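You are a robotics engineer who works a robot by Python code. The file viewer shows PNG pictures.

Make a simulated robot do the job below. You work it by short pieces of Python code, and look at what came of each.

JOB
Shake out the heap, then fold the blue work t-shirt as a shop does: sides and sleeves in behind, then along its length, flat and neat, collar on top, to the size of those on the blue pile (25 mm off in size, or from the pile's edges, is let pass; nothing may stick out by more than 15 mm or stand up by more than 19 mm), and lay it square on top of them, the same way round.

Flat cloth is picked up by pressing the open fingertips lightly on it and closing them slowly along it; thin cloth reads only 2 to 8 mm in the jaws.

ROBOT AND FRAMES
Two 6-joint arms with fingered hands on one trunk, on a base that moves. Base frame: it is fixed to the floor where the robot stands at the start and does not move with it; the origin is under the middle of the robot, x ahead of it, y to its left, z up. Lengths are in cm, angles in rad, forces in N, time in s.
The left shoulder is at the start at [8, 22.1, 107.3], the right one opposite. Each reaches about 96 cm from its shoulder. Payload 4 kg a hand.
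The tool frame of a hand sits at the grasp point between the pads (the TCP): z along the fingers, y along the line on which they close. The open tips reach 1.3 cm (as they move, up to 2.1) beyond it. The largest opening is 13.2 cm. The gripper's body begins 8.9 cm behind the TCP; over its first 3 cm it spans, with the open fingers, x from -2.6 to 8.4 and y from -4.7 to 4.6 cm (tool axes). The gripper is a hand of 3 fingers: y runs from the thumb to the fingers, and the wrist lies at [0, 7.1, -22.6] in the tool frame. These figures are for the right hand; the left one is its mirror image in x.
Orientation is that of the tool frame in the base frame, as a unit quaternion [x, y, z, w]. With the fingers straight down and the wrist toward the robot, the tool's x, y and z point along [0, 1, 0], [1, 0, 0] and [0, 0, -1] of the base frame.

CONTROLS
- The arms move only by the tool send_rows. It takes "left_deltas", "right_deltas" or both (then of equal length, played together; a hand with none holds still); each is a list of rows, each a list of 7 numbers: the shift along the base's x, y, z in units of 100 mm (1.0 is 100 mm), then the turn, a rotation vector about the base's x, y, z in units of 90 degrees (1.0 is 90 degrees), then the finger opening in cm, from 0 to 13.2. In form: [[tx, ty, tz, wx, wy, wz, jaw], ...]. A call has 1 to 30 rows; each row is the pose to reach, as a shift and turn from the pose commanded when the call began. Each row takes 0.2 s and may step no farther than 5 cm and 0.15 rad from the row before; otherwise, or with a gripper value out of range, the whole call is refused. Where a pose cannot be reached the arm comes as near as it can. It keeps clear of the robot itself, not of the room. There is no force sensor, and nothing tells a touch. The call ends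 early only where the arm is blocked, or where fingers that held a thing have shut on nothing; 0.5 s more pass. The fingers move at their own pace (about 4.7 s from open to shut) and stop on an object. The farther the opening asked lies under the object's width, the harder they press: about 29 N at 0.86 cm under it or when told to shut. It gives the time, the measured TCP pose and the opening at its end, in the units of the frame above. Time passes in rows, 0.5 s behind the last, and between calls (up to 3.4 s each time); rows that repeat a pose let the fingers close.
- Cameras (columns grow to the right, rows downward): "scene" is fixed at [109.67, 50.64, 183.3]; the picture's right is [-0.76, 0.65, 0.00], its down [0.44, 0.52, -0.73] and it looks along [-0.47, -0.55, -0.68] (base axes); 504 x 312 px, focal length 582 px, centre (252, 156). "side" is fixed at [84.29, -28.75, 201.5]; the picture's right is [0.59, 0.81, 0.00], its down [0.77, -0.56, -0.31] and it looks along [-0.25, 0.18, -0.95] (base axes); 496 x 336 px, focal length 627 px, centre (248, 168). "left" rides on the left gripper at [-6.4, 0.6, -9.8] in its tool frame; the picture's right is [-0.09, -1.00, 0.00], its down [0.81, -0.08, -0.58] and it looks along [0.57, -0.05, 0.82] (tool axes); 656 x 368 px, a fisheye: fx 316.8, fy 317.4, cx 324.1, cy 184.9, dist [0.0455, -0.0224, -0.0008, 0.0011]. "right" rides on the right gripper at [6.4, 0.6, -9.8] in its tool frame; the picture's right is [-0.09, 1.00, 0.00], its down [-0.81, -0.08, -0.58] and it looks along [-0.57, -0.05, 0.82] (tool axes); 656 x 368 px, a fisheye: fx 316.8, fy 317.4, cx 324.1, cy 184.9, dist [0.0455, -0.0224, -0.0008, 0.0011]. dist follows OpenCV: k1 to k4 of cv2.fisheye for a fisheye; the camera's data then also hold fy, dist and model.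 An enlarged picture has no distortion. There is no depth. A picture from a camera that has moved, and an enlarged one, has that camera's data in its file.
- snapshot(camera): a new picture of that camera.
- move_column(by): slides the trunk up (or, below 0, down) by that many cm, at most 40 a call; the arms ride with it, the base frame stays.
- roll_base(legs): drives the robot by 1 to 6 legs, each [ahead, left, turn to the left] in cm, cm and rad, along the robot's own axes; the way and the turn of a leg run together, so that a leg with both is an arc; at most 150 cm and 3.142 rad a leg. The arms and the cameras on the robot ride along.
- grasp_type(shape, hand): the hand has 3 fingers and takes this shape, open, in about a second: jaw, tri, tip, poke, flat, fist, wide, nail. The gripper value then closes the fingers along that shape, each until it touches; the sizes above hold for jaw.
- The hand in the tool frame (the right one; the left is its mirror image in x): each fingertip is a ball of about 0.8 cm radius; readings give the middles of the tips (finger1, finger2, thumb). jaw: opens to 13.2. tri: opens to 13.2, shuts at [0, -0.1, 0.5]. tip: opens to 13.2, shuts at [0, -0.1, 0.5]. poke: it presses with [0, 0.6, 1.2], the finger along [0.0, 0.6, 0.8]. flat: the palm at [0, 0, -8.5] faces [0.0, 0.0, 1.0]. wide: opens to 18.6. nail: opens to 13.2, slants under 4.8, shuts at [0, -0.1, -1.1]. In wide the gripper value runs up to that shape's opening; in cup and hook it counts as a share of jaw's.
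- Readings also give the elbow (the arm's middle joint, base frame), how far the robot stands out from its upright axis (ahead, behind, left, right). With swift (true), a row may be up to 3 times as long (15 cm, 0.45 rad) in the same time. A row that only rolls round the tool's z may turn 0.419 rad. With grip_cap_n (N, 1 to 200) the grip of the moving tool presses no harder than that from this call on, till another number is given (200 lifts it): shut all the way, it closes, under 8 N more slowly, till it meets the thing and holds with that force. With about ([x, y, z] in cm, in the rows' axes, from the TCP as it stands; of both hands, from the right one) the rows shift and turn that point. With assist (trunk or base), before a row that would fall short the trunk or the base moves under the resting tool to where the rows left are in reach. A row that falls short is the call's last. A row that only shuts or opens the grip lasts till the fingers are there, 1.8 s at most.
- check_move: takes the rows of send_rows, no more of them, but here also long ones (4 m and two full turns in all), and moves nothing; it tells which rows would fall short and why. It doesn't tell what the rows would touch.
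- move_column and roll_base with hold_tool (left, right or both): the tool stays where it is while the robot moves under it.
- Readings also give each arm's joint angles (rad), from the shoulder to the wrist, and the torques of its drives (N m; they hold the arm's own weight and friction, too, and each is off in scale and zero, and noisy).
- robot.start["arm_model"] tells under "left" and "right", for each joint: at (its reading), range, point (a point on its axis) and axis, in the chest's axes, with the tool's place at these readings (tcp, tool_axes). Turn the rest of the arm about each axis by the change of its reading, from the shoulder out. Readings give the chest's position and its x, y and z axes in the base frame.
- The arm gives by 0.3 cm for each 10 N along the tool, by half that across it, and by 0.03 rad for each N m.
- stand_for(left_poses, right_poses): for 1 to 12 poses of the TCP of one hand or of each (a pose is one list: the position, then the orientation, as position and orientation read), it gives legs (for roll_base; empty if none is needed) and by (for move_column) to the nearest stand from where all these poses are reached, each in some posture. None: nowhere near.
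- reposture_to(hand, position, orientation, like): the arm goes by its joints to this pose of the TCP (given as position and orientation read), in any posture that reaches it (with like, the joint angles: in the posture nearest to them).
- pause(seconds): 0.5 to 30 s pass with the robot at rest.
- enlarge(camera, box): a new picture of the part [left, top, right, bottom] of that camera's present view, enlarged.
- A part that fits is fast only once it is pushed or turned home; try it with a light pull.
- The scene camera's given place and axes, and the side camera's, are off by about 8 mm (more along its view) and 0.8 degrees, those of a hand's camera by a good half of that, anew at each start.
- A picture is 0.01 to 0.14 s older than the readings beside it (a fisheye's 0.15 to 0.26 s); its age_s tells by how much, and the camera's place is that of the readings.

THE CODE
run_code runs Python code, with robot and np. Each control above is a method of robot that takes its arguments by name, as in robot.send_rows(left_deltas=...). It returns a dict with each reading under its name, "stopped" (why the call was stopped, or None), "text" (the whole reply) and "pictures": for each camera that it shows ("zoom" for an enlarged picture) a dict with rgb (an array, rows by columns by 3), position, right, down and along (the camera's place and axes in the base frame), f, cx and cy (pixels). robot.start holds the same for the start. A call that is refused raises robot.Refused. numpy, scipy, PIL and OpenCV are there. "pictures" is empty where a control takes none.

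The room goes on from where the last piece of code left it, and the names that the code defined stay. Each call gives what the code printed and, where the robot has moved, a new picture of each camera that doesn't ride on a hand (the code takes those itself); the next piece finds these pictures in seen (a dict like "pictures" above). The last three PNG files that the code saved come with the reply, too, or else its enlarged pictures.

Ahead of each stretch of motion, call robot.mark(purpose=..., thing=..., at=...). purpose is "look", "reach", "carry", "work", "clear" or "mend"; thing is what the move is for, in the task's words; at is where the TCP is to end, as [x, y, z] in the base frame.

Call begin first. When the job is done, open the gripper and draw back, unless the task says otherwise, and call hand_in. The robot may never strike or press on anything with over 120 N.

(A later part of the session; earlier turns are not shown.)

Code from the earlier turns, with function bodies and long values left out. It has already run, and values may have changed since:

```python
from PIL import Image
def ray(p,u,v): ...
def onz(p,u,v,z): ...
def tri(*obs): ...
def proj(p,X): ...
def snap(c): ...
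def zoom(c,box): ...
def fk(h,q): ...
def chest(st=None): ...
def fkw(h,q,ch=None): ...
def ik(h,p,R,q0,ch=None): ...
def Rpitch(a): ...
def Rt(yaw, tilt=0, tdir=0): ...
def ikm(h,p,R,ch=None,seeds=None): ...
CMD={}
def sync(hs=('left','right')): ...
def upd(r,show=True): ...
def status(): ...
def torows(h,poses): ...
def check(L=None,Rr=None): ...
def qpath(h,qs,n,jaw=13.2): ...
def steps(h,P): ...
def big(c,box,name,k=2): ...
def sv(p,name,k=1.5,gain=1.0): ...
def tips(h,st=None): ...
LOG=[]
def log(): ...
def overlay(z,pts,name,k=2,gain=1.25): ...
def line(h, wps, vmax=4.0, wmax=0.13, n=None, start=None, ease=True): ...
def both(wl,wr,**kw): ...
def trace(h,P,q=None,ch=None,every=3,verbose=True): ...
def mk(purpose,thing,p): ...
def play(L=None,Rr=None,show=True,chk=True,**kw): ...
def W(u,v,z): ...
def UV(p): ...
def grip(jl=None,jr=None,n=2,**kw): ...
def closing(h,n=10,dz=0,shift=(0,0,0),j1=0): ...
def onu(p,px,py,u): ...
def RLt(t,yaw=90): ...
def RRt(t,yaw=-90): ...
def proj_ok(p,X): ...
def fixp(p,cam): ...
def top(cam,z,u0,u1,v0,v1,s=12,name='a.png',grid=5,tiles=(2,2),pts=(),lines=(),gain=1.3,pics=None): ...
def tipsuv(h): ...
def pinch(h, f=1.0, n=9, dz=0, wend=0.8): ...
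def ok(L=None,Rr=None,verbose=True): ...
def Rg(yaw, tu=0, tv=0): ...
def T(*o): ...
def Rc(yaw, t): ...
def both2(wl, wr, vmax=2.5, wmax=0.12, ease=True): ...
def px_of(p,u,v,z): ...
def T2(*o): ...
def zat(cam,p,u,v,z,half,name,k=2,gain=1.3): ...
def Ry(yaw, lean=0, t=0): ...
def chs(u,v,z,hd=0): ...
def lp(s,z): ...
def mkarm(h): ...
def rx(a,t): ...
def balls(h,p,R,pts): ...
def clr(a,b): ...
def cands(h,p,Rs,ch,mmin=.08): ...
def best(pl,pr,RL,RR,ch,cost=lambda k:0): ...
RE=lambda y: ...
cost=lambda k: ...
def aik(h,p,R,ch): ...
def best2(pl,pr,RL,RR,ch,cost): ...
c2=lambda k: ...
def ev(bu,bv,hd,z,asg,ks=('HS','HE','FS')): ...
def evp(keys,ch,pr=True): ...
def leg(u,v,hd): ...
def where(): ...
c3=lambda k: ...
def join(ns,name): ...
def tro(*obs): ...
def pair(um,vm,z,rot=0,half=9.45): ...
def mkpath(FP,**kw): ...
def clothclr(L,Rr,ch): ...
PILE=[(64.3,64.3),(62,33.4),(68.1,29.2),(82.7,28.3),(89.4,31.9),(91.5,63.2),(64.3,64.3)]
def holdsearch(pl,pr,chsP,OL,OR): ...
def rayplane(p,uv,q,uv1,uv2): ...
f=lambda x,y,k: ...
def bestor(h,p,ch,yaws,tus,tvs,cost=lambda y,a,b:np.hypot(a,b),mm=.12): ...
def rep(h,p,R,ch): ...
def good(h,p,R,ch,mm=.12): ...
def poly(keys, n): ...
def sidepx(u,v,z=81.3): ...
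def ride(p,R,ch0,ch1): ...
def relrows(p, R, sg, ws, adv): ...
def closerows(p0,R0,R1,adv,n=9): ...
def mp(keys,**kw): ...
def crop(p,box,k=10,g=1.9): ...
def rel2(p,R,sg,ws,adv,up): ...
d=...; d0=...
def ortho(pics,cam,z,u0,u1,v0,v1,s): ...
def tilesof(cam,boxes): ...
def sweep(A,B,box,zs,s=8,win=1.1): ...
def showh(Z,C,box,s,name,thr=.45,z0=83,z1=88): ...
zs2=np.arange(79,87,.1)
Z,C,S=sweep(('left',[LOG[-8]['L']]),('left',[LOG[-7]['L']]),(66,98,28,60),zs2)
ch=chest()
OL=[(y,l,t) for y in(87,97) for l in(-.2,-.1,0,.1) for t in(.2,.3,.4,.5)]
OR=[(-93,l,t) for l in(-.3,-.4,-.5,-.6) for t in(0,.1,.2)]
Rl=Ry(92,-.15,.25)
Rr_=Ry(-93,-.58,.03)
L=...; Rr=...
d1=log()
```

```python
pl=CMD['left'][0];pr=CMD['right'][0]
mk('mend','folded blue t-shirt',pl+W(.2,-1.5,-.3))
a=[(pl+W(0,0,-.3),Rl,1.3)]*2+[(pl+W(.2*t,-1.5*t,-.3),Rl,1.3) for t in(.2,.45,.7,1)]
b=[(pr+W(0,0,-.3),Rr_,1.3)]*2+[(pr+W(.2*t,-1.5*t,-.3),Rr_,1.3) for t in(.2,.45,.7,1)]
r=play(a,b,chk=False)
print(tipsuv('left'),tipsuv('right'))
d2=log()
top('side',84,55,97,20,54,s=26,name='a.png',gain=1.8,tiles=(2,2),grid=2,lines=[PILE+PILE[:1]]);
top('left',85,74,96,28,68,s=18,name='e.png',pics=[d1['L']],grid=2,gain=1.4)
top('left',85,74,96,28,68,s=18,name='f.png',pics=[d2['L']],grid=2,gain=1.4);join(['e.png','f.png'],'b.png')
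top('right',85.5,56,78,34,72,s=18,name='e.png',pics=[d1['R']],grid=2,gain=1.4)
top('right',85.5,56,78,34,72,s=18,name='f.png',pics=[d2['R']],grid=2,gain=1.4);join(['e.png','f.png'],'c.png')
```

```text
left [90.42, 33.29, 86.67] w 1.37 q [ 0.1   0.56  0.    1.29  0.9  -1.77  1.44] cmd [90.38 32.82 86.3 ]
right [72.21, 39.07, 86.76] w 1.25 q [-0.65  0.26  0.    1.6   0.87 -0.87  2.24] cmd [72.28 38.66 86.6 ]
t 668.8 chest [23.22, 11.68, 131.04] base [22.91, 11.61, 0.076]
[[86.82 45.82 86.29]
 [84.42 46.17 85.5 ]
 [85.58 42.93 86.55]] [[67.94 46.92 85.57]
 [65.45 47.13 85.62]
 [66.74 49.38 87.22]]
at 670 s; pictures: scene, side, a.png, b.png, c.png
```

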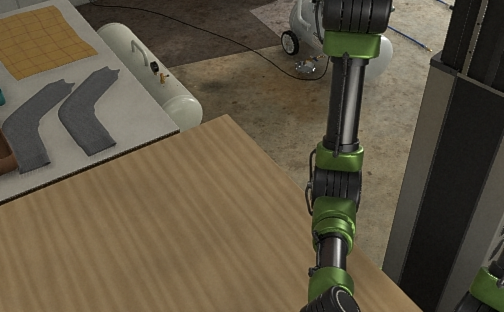

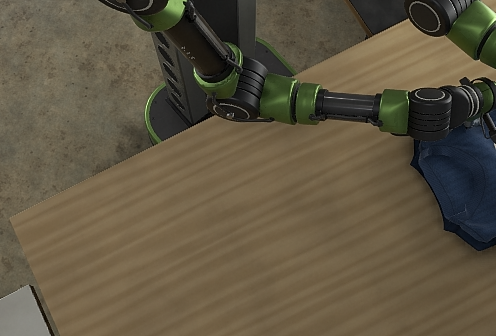

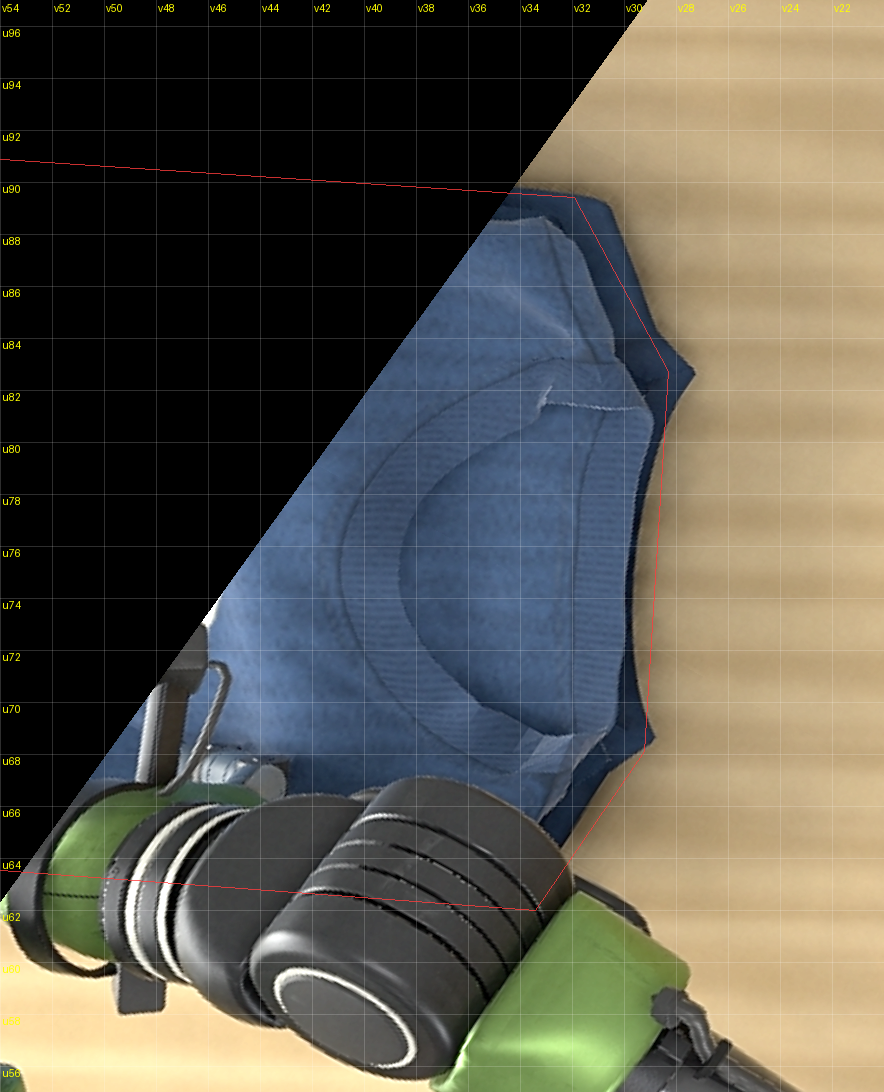

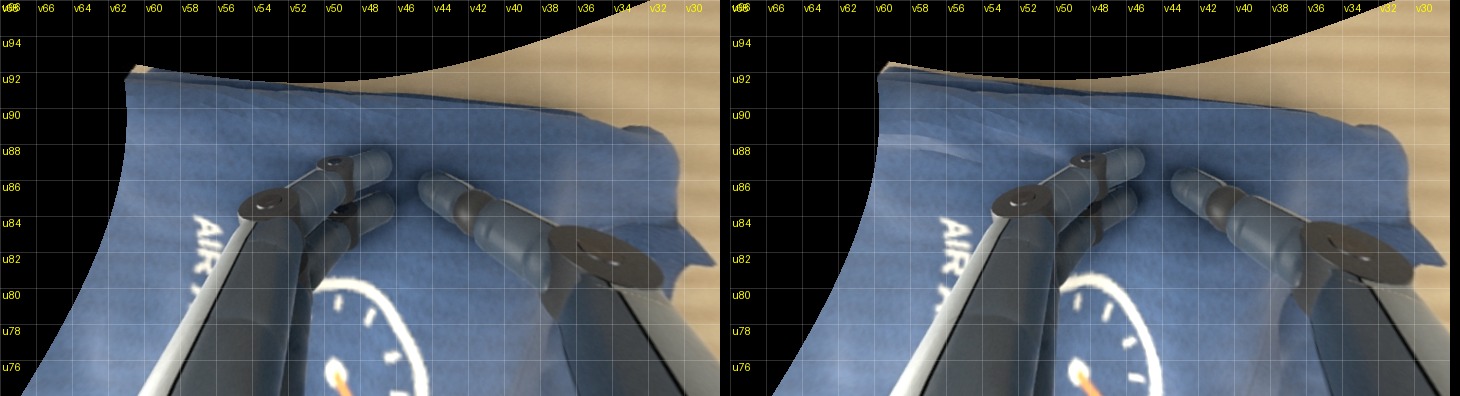

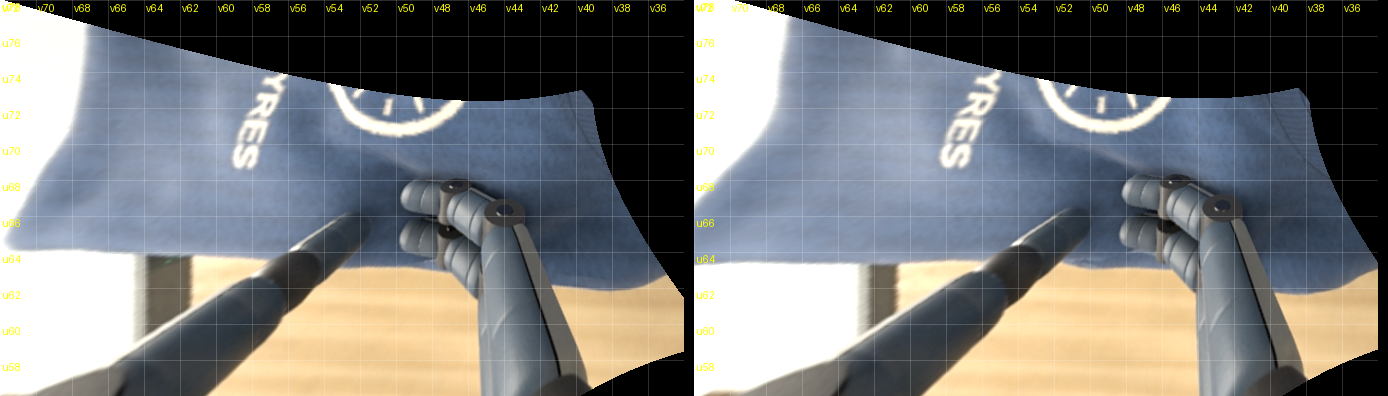

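```python
Image.fromarray(np.vstack([crop(d1['R'],[100,60,656,340],2,1.5),crop(d2['R'],[100,60,656,340],2,1.5)])).save('a.png')
Image.fromarray(np.vstack([crop(d1['L'],[0,0,600,140],2,1.6),crop(d2['L'],[0,0,600,140],2,1.6)])).save('b.png')
for dd in(d1,d2):print(UV(dd['R']['position']))
```

```text
[72.41 42.95 95.06]
[72.56 41.59 94.85]
at 670 s; pictures: a.png, b.png
```

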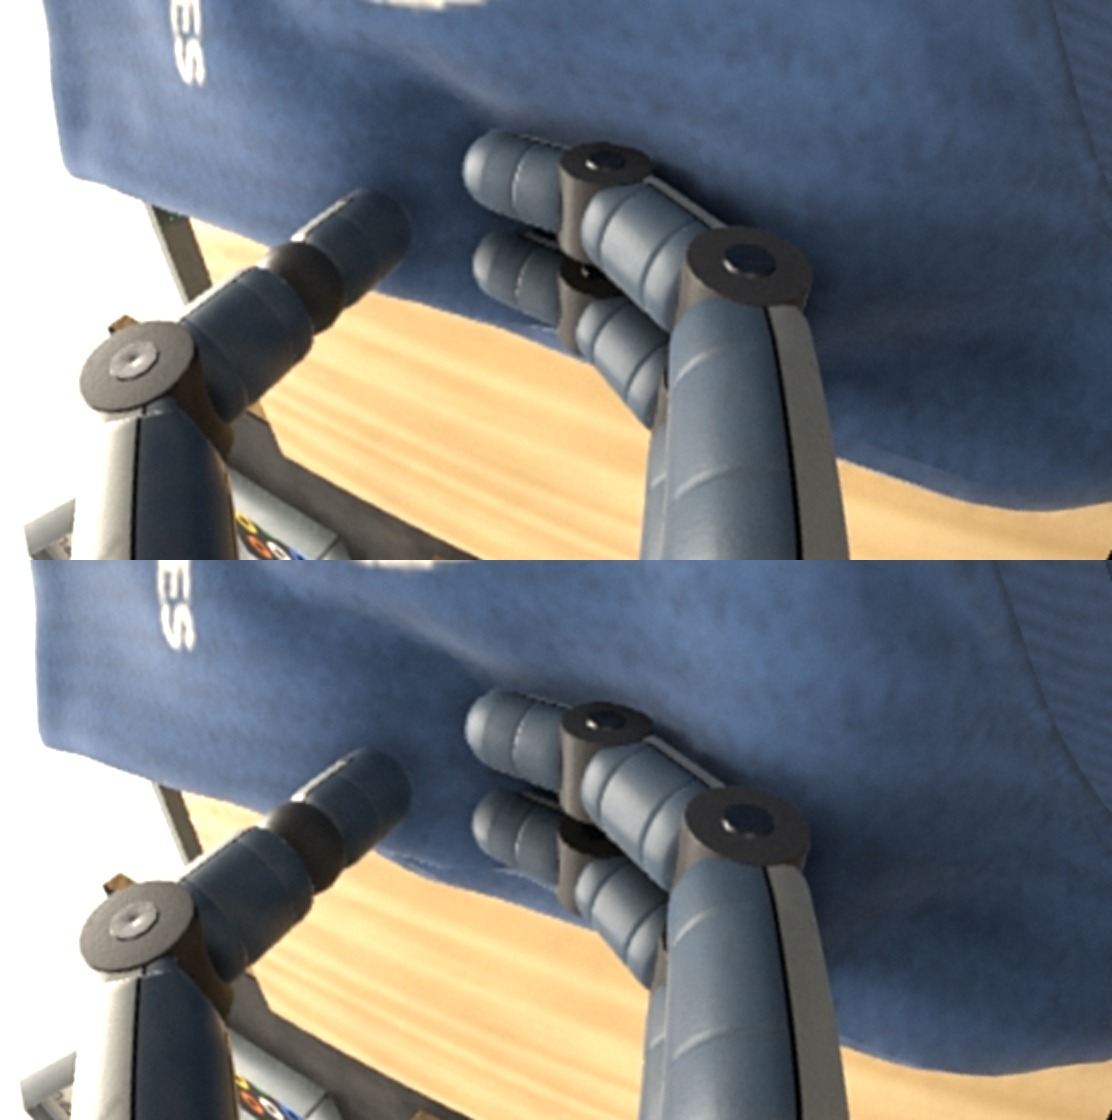

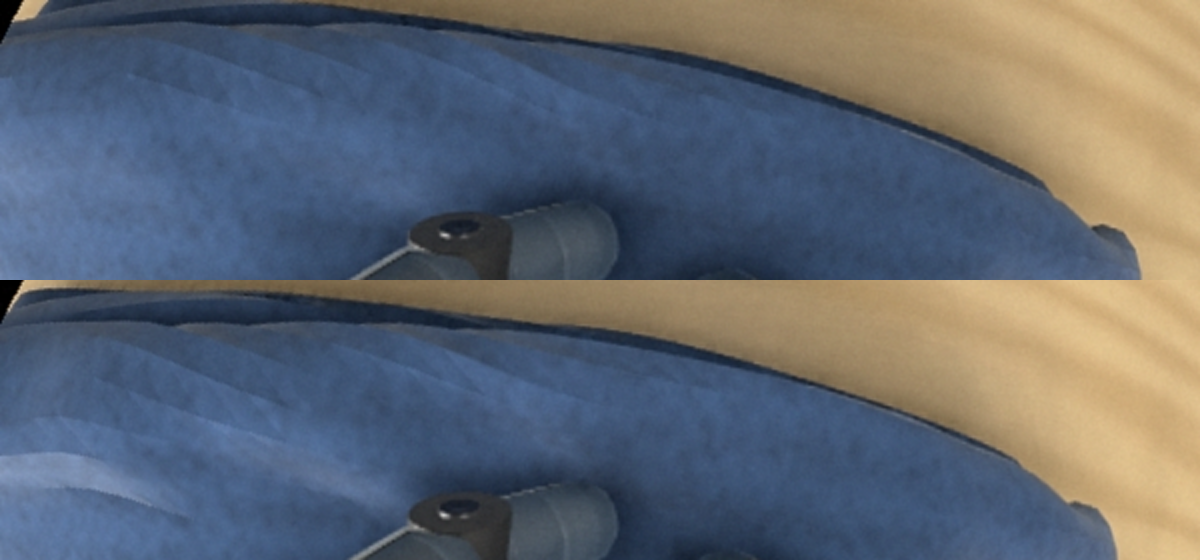

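```python
mk('mend','folded blue t-shirt',pl)
a=[(pl+W(.2*t,-1.5*t,-.1),Rl,1.3) for t in(.8,.5,.2,-.05)]
b=[(pr+W(.2*t,-1.5*t,-.1),Rr_,1.3) for t in(.8,.5,.2,-.05)]
sav={h:list(CMD[h]) for h in CMD};CMD['left']=list(a[-1]);CMD['right']=list(b[-1])
a2,b2=both2([(pl+W(0,0,3),Ry(92,-.17,.3),1.5),(W(86,50,101),Ry(92,-.2,.55),5)],[(pr+W(-.3,-.5,3),Ry(-93,-.62,.03),1.5),(W(58,42,96),Ry(-93,-.5,.1),1.5)],vmax=3)
for h in sav: CMD[h]=sav[h]
print(evp([((x[0],x[1]),(y[0],y[1])) for x,y in zip(a2[::2]+a2[-1:],b2[::2]+b2[-1:])],ch))
r=play(a,b,chk=False,show=False)
mk('clear','folded blue t-shirt',W(86,50,101))
r=play(a2,b2,chk=False)
d3=log()
top('side',84,55,97,20,54,s=26,name='a.png',gain=1.8,tiles=(2,2),grid=2,lines=[PILE+PILE[:1]]);
sv(d3['L'],'b.png',2,1.3);sv(d3['R'],'c.png',2,1.3)
```

```text
['m0.22/0.75 c2.7 e101/96', 'm0.20/0.68 c2.8 e101/95', 'm0.18/0.56 c3.2 e101/95', 'm0.17/0.45 c3.1 e101/94', 'm0.16/0.39 c3.0 e102/94', 'm0.16/0.39 c3.0 e102/94']
left [91.7, 38.95, 101.04] w 4.91 q [ 0.25  0.6   0.    1.58  1.1  -1.85  1.46] cmd [ 91.64  38.7  101.  ]
right [62.89, 34.59, 96.0] w 1.41 q [-0.77  0.13  0.    2.11  0.5  -1.13  2.62] cmd [62.85 34.32 96.  ]
t 673.6 chest [23.33, 11.62, 131.03] base [22.91, 11.6, 0.074]
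at 674 s; pictures: scene, side, a.png, b.png, c.png
```

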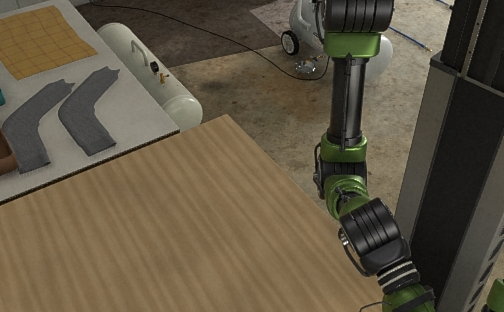

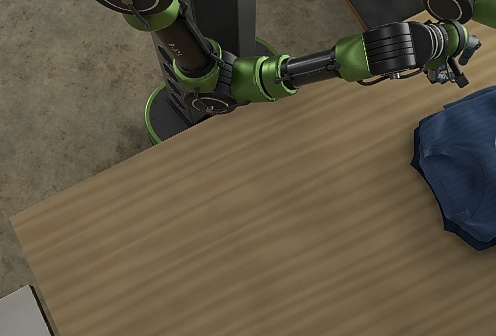

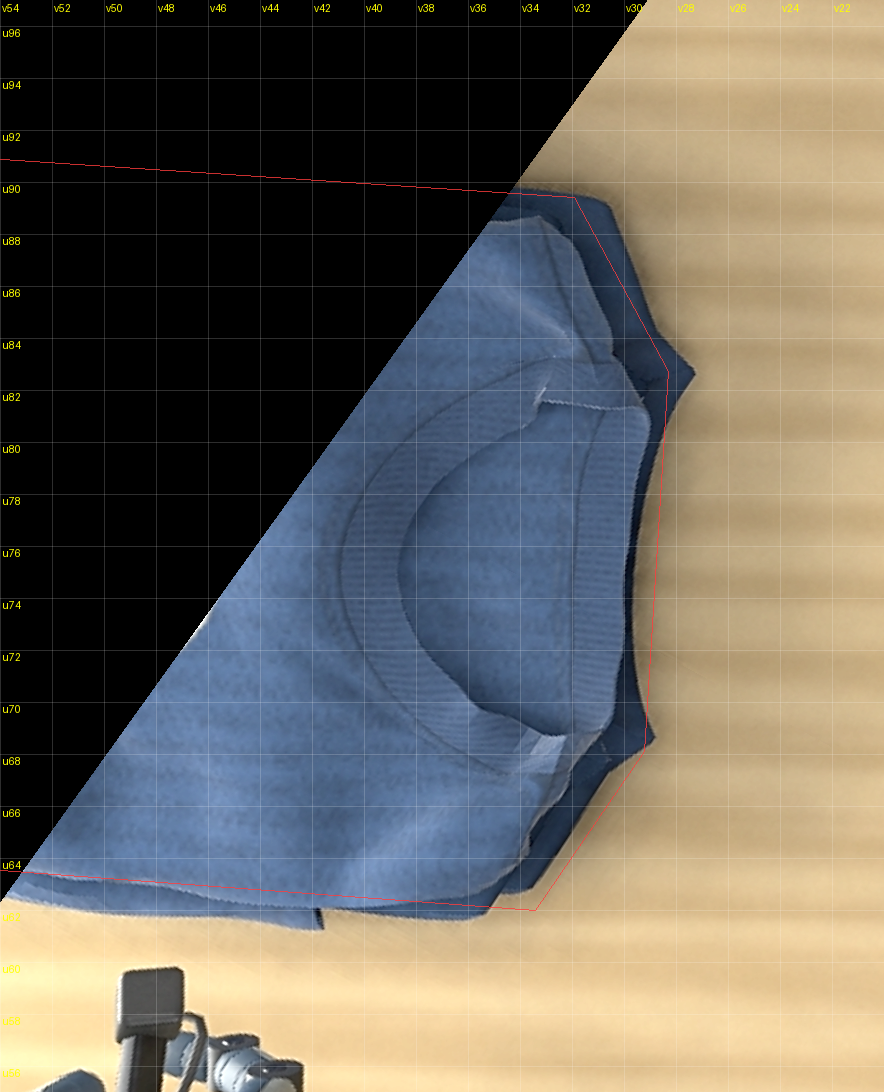

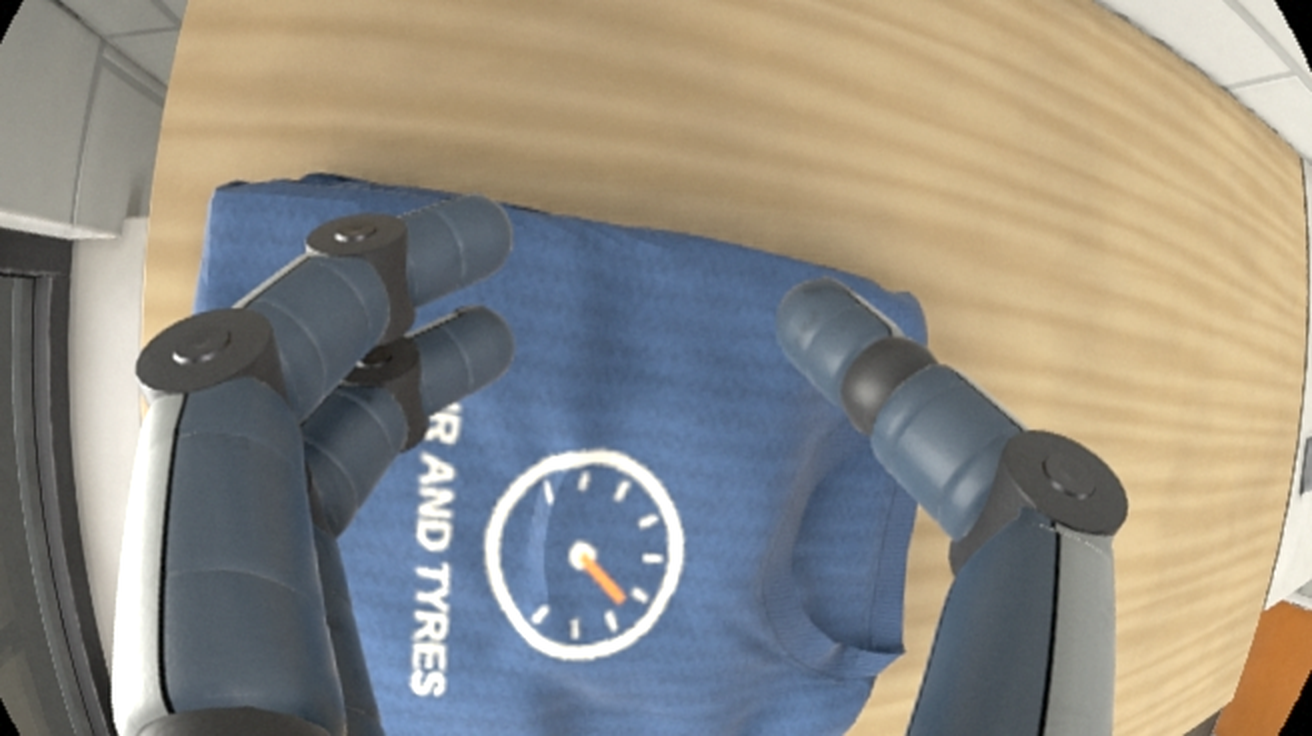

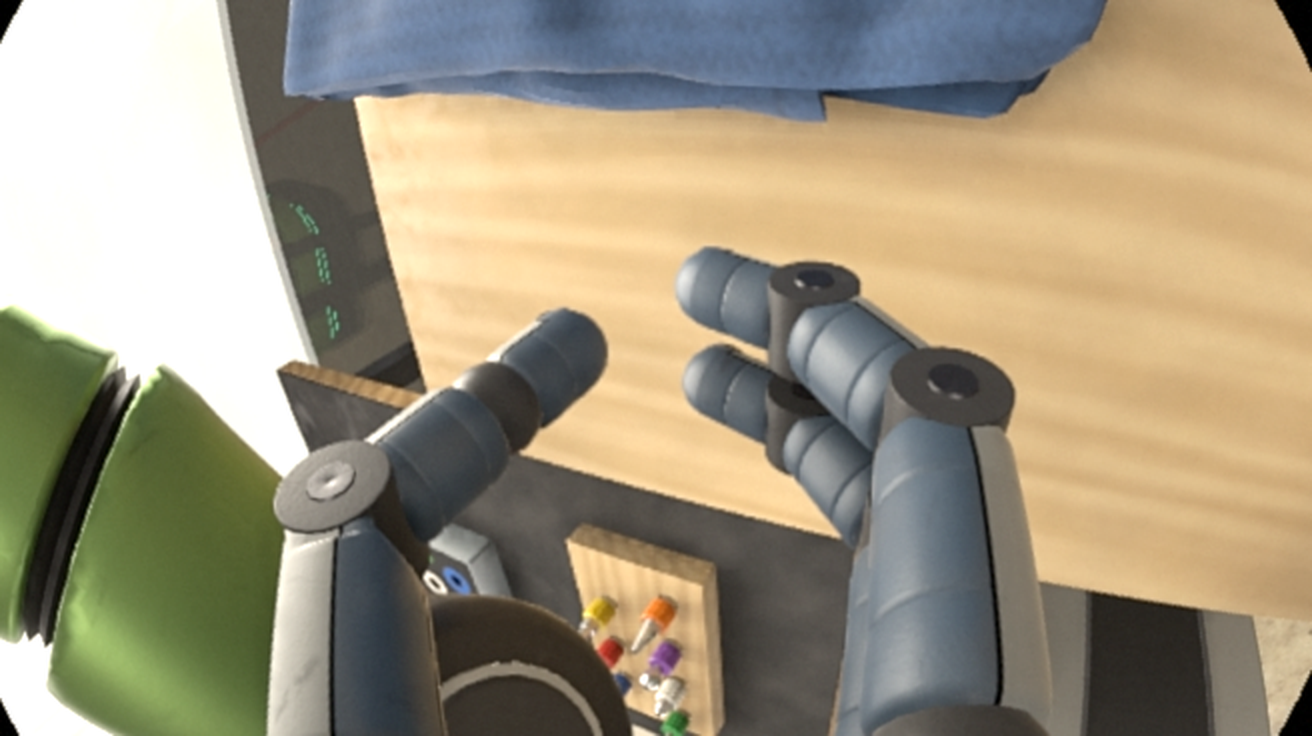

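```python
def tcp_for(h,tip,R,w,which):
    loc={'f1':[1.2,(w+1.6)/2,.5],'f2':[-1.2,(w+1.6)/2,.5],'fm':[0,(w+1.6)/2,.5],'th':[0,-(w+1.6)/2,.4]}[which]
    return tip-R@np.array(loc)
ch=chest()
for yaw in(86,95):
 for w,lean in((10,-.45),(12,-.4),(13,-.36),(8,-.56)):
  o=[]
  for t in(.2,.3,.4,.5,.6):
    R=Ry(yaw,lean,t);p=tcp_for('left',W(78,68,83),R,w,'fm');o.append(rep('left',p,R,ch)[:6])
  print(yaw,w,lean,o)
for z in(131,138,145):
    c=chs(21.3,14.4,z,11.5);R=Ry(86,-.42,.25);print(z,rep('left',tcp_for('left',W(78,68,83),R,11,'fm'),R,c),rep('right',*CMD['right'][:2],c))
Lp,Rp=d3['L'],d3['R']
print('near fold corner',T2((Rp,143,46),(d['R'],232,95.5)),'far',T2((Lp,107.5,94),(d['L'],209,98.5)))
top('left',85.5,58,96,26,72,s=20,name='a.png',pics=[d3['L']],grid=2,gain=1.2,lines=[PILE+PILE[:1]]);
```

```text
86 10 -0.45 ['m-0.10', 'm-0.10', 'm-0.09', 'm-0.07', 'm-0.05']
86 12 -0.4 ['m-0.11', 'm-0.10', 'm-0.08', 'm-0.05', 'm-0.03']
86 13 -0.36 ['m-0.11', 'm-0.09', 'm-0.07', 'm-0.04', 'm-0.01']
86 8 -0.56 ['X', 'X', 'm-0.09', 'm-0.09', 'm-0.08']
95 10 -0.45 ['m-0.01', 'm0.01 ', 'm0.03 ', 'm0.06 ', 'm0.09 ']
95 12 -0.4 ['m-0.00', 'm0.02 ', 'm0.05 ', 'm0.08 ', 'm0.11 ']
95 13 -0.36 ['m0.00 ', 'm0.03 ', 'm0.06 ', 'm0.10 ', 'm0.13 ']
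95 8 -0.56 ['X', 'm-0.01', 'm-0.00', 'm0.02 ', 'm0.04 ']
131 m-0.09 e(33,36,-23) m0.40 e(13,-16,-36)
138 X m0.52 e(11,-18,-37)
145 X m0.68 e(10,-19,-37)
near fold corner (array([65.04, 68.73, 86.38]), array([0.07, 0.07])) far (array([91.39, 65.43, 86.49]), array([0.11, 0.11]))
at 674 s; pictures: a.png
```

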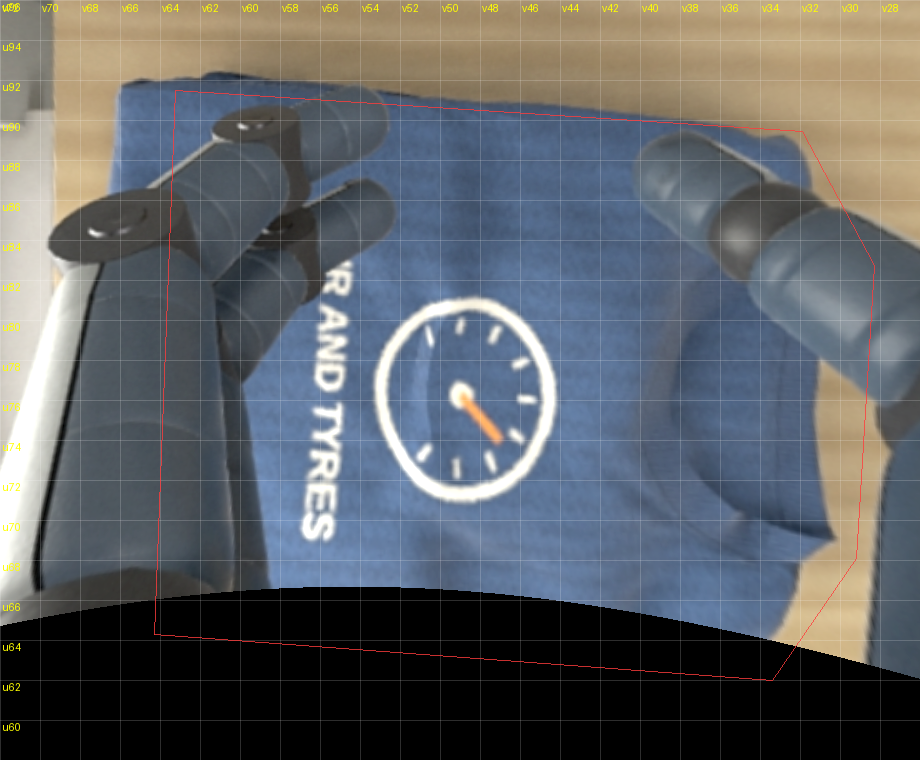

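```python
for yaw in(100,110,120):
 for w,lean in((12,-.4),(13,-.36)):
  o=[]
  for t in(.1,.2,.3,.4):
    R=Ry(yaw,lean,t);p=tcp_for('left',W(78,68,83),R,w,'fm');s=aik('left',p,R,ch)
    o.append((rep('left',p,R,ch)[:6],None if s is None else round(float(s[0][3]),2)))
  print(yaw,w,lean,o)
R=Ry(110,-.38,.2);print([UV(R@np.array(x)).round(2) for x in([1.2,7,.5],[-1.2,7,.5],[0,-7,.4])])
print(robot.start['arm_model']['left']['range'])
```

```text
100 12 -0.4 [('m0.04 ', 0.85), ('m0.06 ', 0.98), ('m0.09 ', 1.09), ('m0.12 ', 1.17)]
100 13 -0.36 [('m0.05 ', 0.92), ('m0.07 ', 1.04), ('m0.10 ', 1.14), ('m0.14 ', 1.22)]
110 12 -0.4 [('m0.17 ', 0.97), ('m0.20 ', 1.1), ('m0.23 ', 1.2), ('m0.28 ', 1.28)]
110 13 -0.36 [('m0.17 ', 1.02), ('m0.21 ', 1.14), ('m0.25 ', 1.23), ('m0.29 ', 1.32)]
120 12 -0.4 [('m0.30 ', 1.08), ('m0.34 ', 1.19), ('m0.39 ', 1.29), ('m0.44 ', 1.37)]
120 13 -0.36 [('m0.31 ', 1.1), ('m0.35 ', 1.22), ('m0.40 ', 1.31), ('m0.45 ', 1.39)]
[array([-2.91,  5.62, -3.27]), array([-0.73,  6.5 , -2.8 ]), array([ 2.1 , -6.31,  2.22])]
[[-1.8675, 1.8675], [-1.15192, 2.16421], [0.0, 0.0], [0.03491, 2.56563], [-2.86234, 2.86234], [-2.00713, 2.00713], [-3.00197, 3.00197]]
at 674 s; pictures: none, as the robot has not moved
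```

```python
iset=[i for i,x in enumerate(LOG) if x is d0][0]-1
print('post',T2((d0['L'],143,70),(d['L'],113.5,120.5),(LOG[iset]['L'],130.5,70.5),(d3['L'],73,109)))
print('window corner',T2((d0['L'],93,88),(d['L'],70,133),(LOG[iset]['L'],80,89),(d3['L'],36,125)))
R=Ry(108,-.38,.15);w=12.5
tipP=lambda v,z=82.6: W(77.3+(v-67.5)*.078,v,z)
PP=lambda v,z=82.6: tcp_for('left',tipP(v,z),R,w,'f1')
print([UV(R@np.array(x)).round(2) for x in([1.2,7.05,.5],[-1.2,7.05,.5],[0,-7.05,.4])])
for v,z in((70.3,92),(70.3,82.6),(66,82.6)):
    s=aik('left',PP(v,z),R,ch);print(UV(PP(v,z)),round(s[2],2),[UV(x).round(0) for x in s[1]])
```

```text
post (array([96.19, 93.06, 45.97]), array([0.45, 0.21, 0.81, 0.43]))
window corner (array([ 94.45, 108.81,  39.28]), array([0.07, 0.45, 0.38, 0.73]))
[array([-2.83,  5.74, -3.24]), array([-0.59,  6.53, -2.89]), array([ 1.94, -6.41,  2.24])]
[80.35 64.56 95.24] 0.06 [array([ 25.,  38., 131.]), array([ 47.,  56., 107.]), array([ 73.,  78., 113.])]
[80.35 64.56 85.84] 0.17 [array([ 25.,  38., 131.]), array([ 46.,  56., 106.]), array([ 73.,  78., 104.])]
[80.01 60.26 85.84] 0.17 [array([ 25.,  38., 131.]), array([ 45.,  53., 103.]), array([ 72.,  73., 104.])]
at 674 s; pictures: none, as the robot has not moved
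```

```python
BX=[[60,70,260,230],[220,80,470,260],[150,210,340,368],[290,200,480,368]]
TA=[d3['L']]+tilesof('left',BX)
mk('mend','blue pile',PP(70.3))
a=line('left',[(W(83.5,58,101),Ry(97,-.2,.5),12.5)],vmax=2)
a+=[a[-1]]*4
r=play(a)
d4=log()
TB=[d4['L']]+tilesof('left',[[150,60,380,230],[330,70,580,250],[180,200,400,368],[360,200,580,368]])
sv(d4['L'],'b.png',2,1.3)
box=(60,94,27,71);zs=np.arange(83,89,.12)
Z1,C1,S1=sweep(('left',TA),('left',TB),box,zs,win=.9)
showh(Z1,C1,box,8,'a.png',.35)
```

```text
left [90.18, 47.18, 101.0] w 12.5 q [ 0.38  0.63  0.    1.54  1.11 -1.91  1.47] cmd [ 90.17  46.96 101.  ]
right [62.86, 34.55, 96.03] w 1.41 q [-0.77  0.12  0.    2.11  0.5  -1.13  2.62] cmd [62.85 34.32 96.  ]
t 675.8 chest [23.32, 11.64, 131.03] base [22.91, 11.6, 0.074]
at 676 s; pictures: scene, side, b.png, a.png
```

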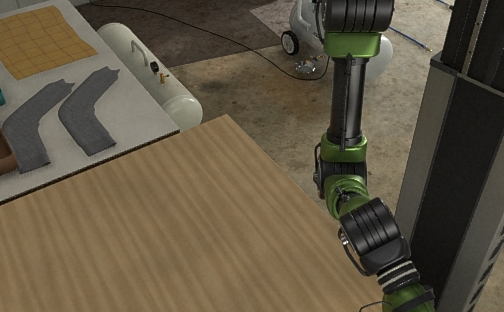

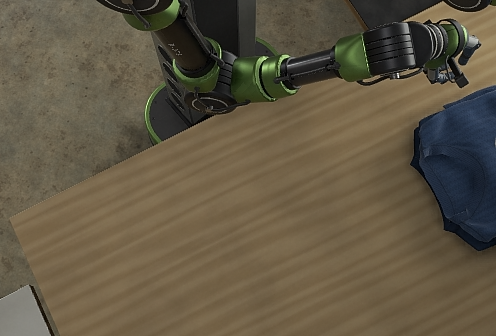

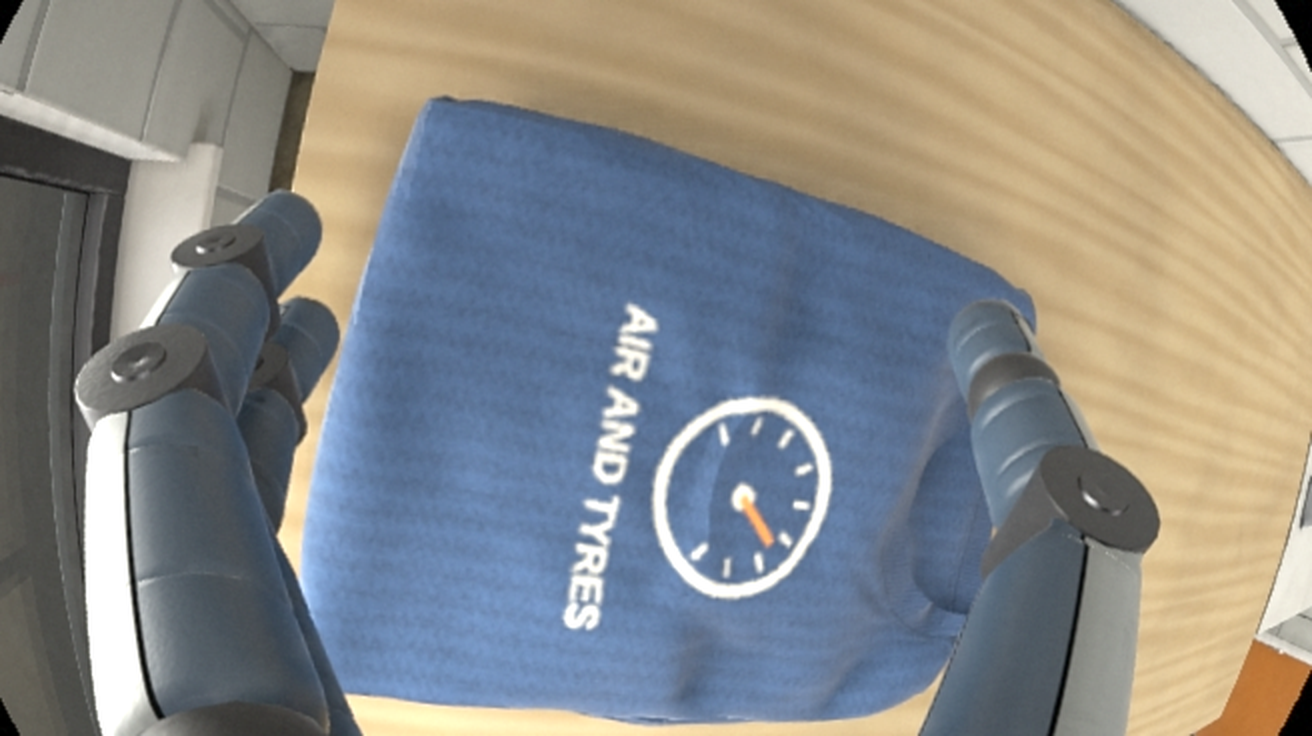

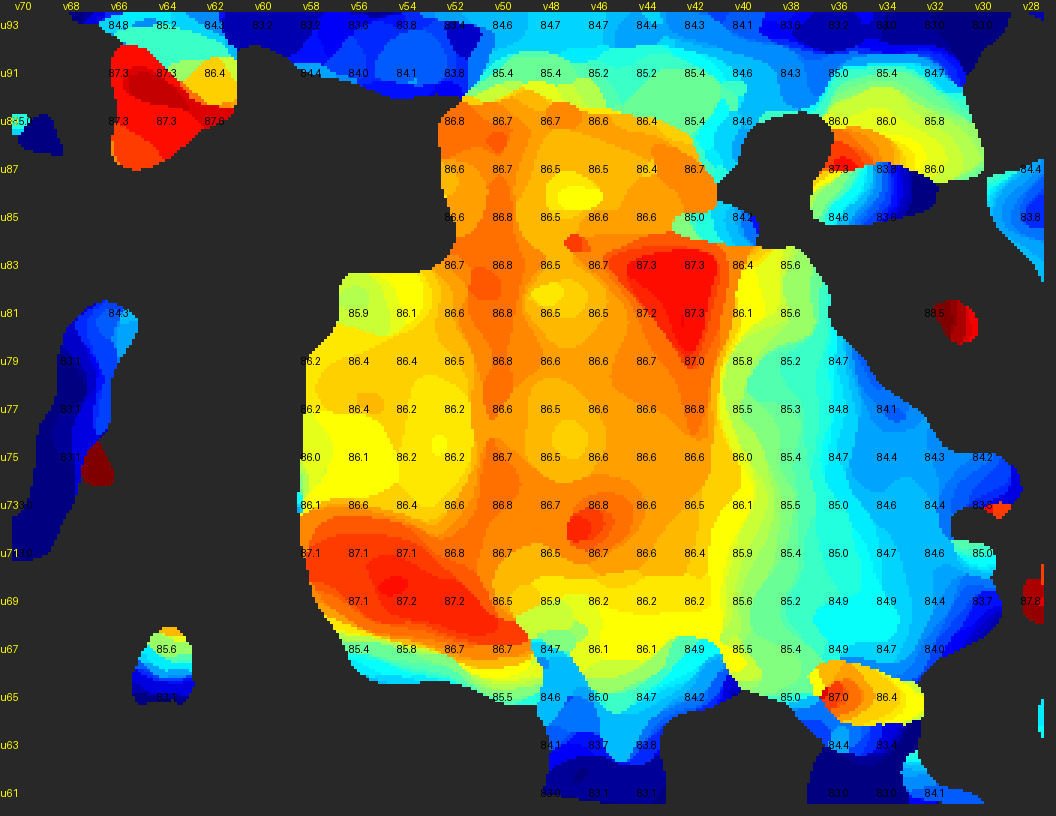

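```python
a=line('left',[(PP(70.5,90),Ry(108,-.36,.25),12.5),(PP(70.4,85.5),R,12.5),(PP(70.2),R,12.5)],vmax=2)
print([rep('left',x[0],x[1],ch)[:6] for x in a[::2]])
r=play(a)
print(tipsuv('left'))
d5=log()
sv(d5['L'],'b.png',2,1.4)
print(UV(d5['L']['position']))
top('left',84.8,64,96,54,76,s=28,name='a.png',pics=[d5['L']],grid=2,gain=1.3,lines=[PILE+PILE[:1]]);
```

```text
['m0.10 ', 'm0.08 ', 'm0.09 ', 'm0.11 ', 'm0.12 ', 'm0.16 ']
left [87.84, 54.0, 85.81] w 12.5 q [ 0.5   0.74  0.    0.9   1.09 -1.85  1.33] cmd [87.86 53.77 85.84]
right [62.87, 34.55, 96.03] w 1.41 q [-0.77  0.12  0.    2.11  0.51 -1.13  2.62] cmd [62.85 34.32 96.  ]
t 678.7 chest [23.32, 11.67, 131.03] base [22.91, 11.61, 0.074]
[[79.65 71.27 82.94]
 [77.56 70.35 82.61]
 [82.23 58.24 88.06]]
[83.56 70.35 95.47]
at 679 s; pictures: scene, side, b.png, a.png
```

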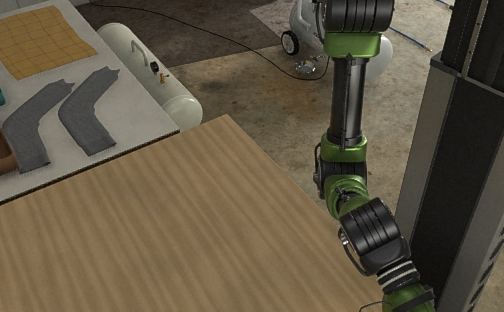

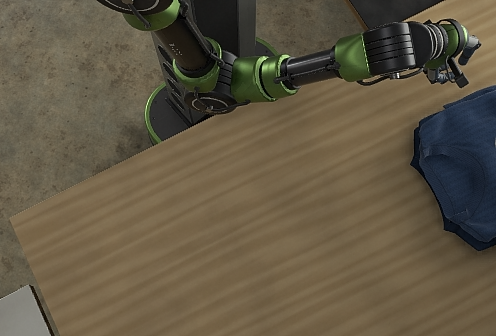

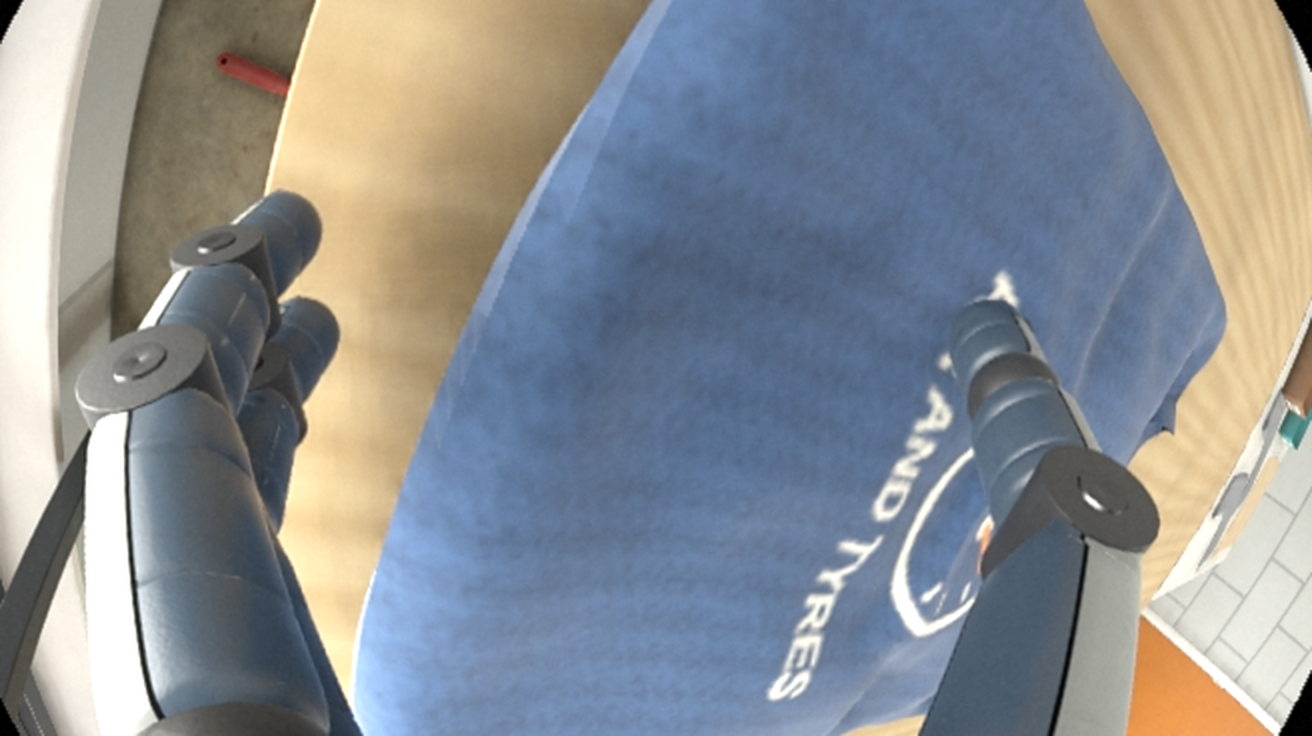

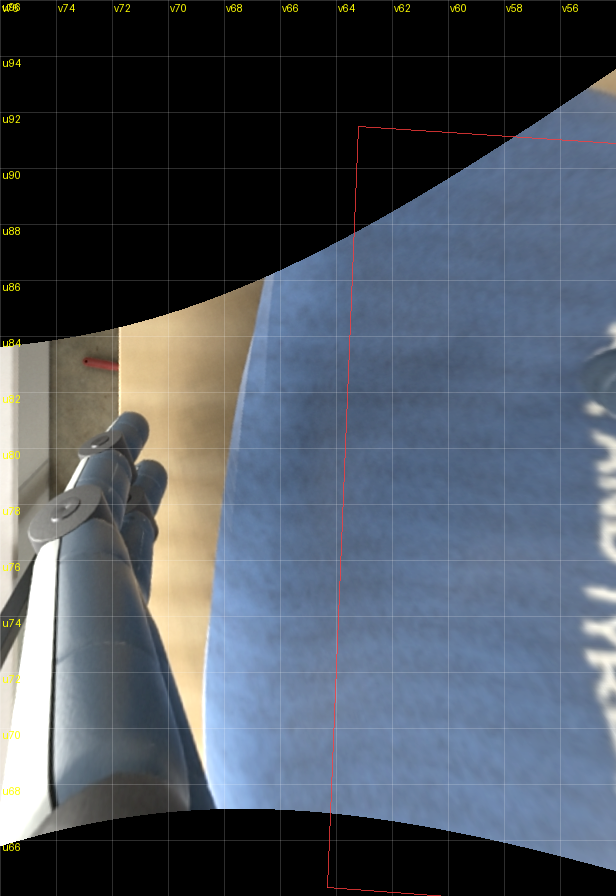

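```python
mk('mend','blue pile',PP(66.2))
a=[(PP(v),R,12.5) for v in(69.3,68.4,67.8,67.3,66.9,66.5,66.15)]
r=play(a)
print(tipsuv('left'))
d6=log()
top('side',83,55,97,20,54,s=26,name='a.png',gain=1.9,tiles=(2,2),grid=2,lines=[PILE+PILE[:1]]);
sv(d6['L'],'b.png',2,1.4)
top('left',84.8,64,96,54,76,s=28,name='c.png',pics=[d6['L']],grid=2,gain=1.3,lines=[PILE+PILE[:1]]);
```

```text
left [87.03, 50.06, 85.83] w 12.54 q [ 0.45  0.63  0.    1.08  1.1  -1.84  1.43] cmd [87.03 49.79 85.84]
right [62.86, 34.56, 96.03] w 1.41 q [-0.77  0.12  0.    2.11  0.51 -1.13  2.62] cmd [62.85 34.32 96.  ]
t 680.8 chest [23.31, 11.69, 131.03] base [22.91, 11.61, 0.074]
[[79.36 67.27 82.99]
 [77.14 66.51 82.6 ]
 [81.92 54.21 88.05]]
at 681 s; pictures: scene, side, a.png, b.png, c.png
```

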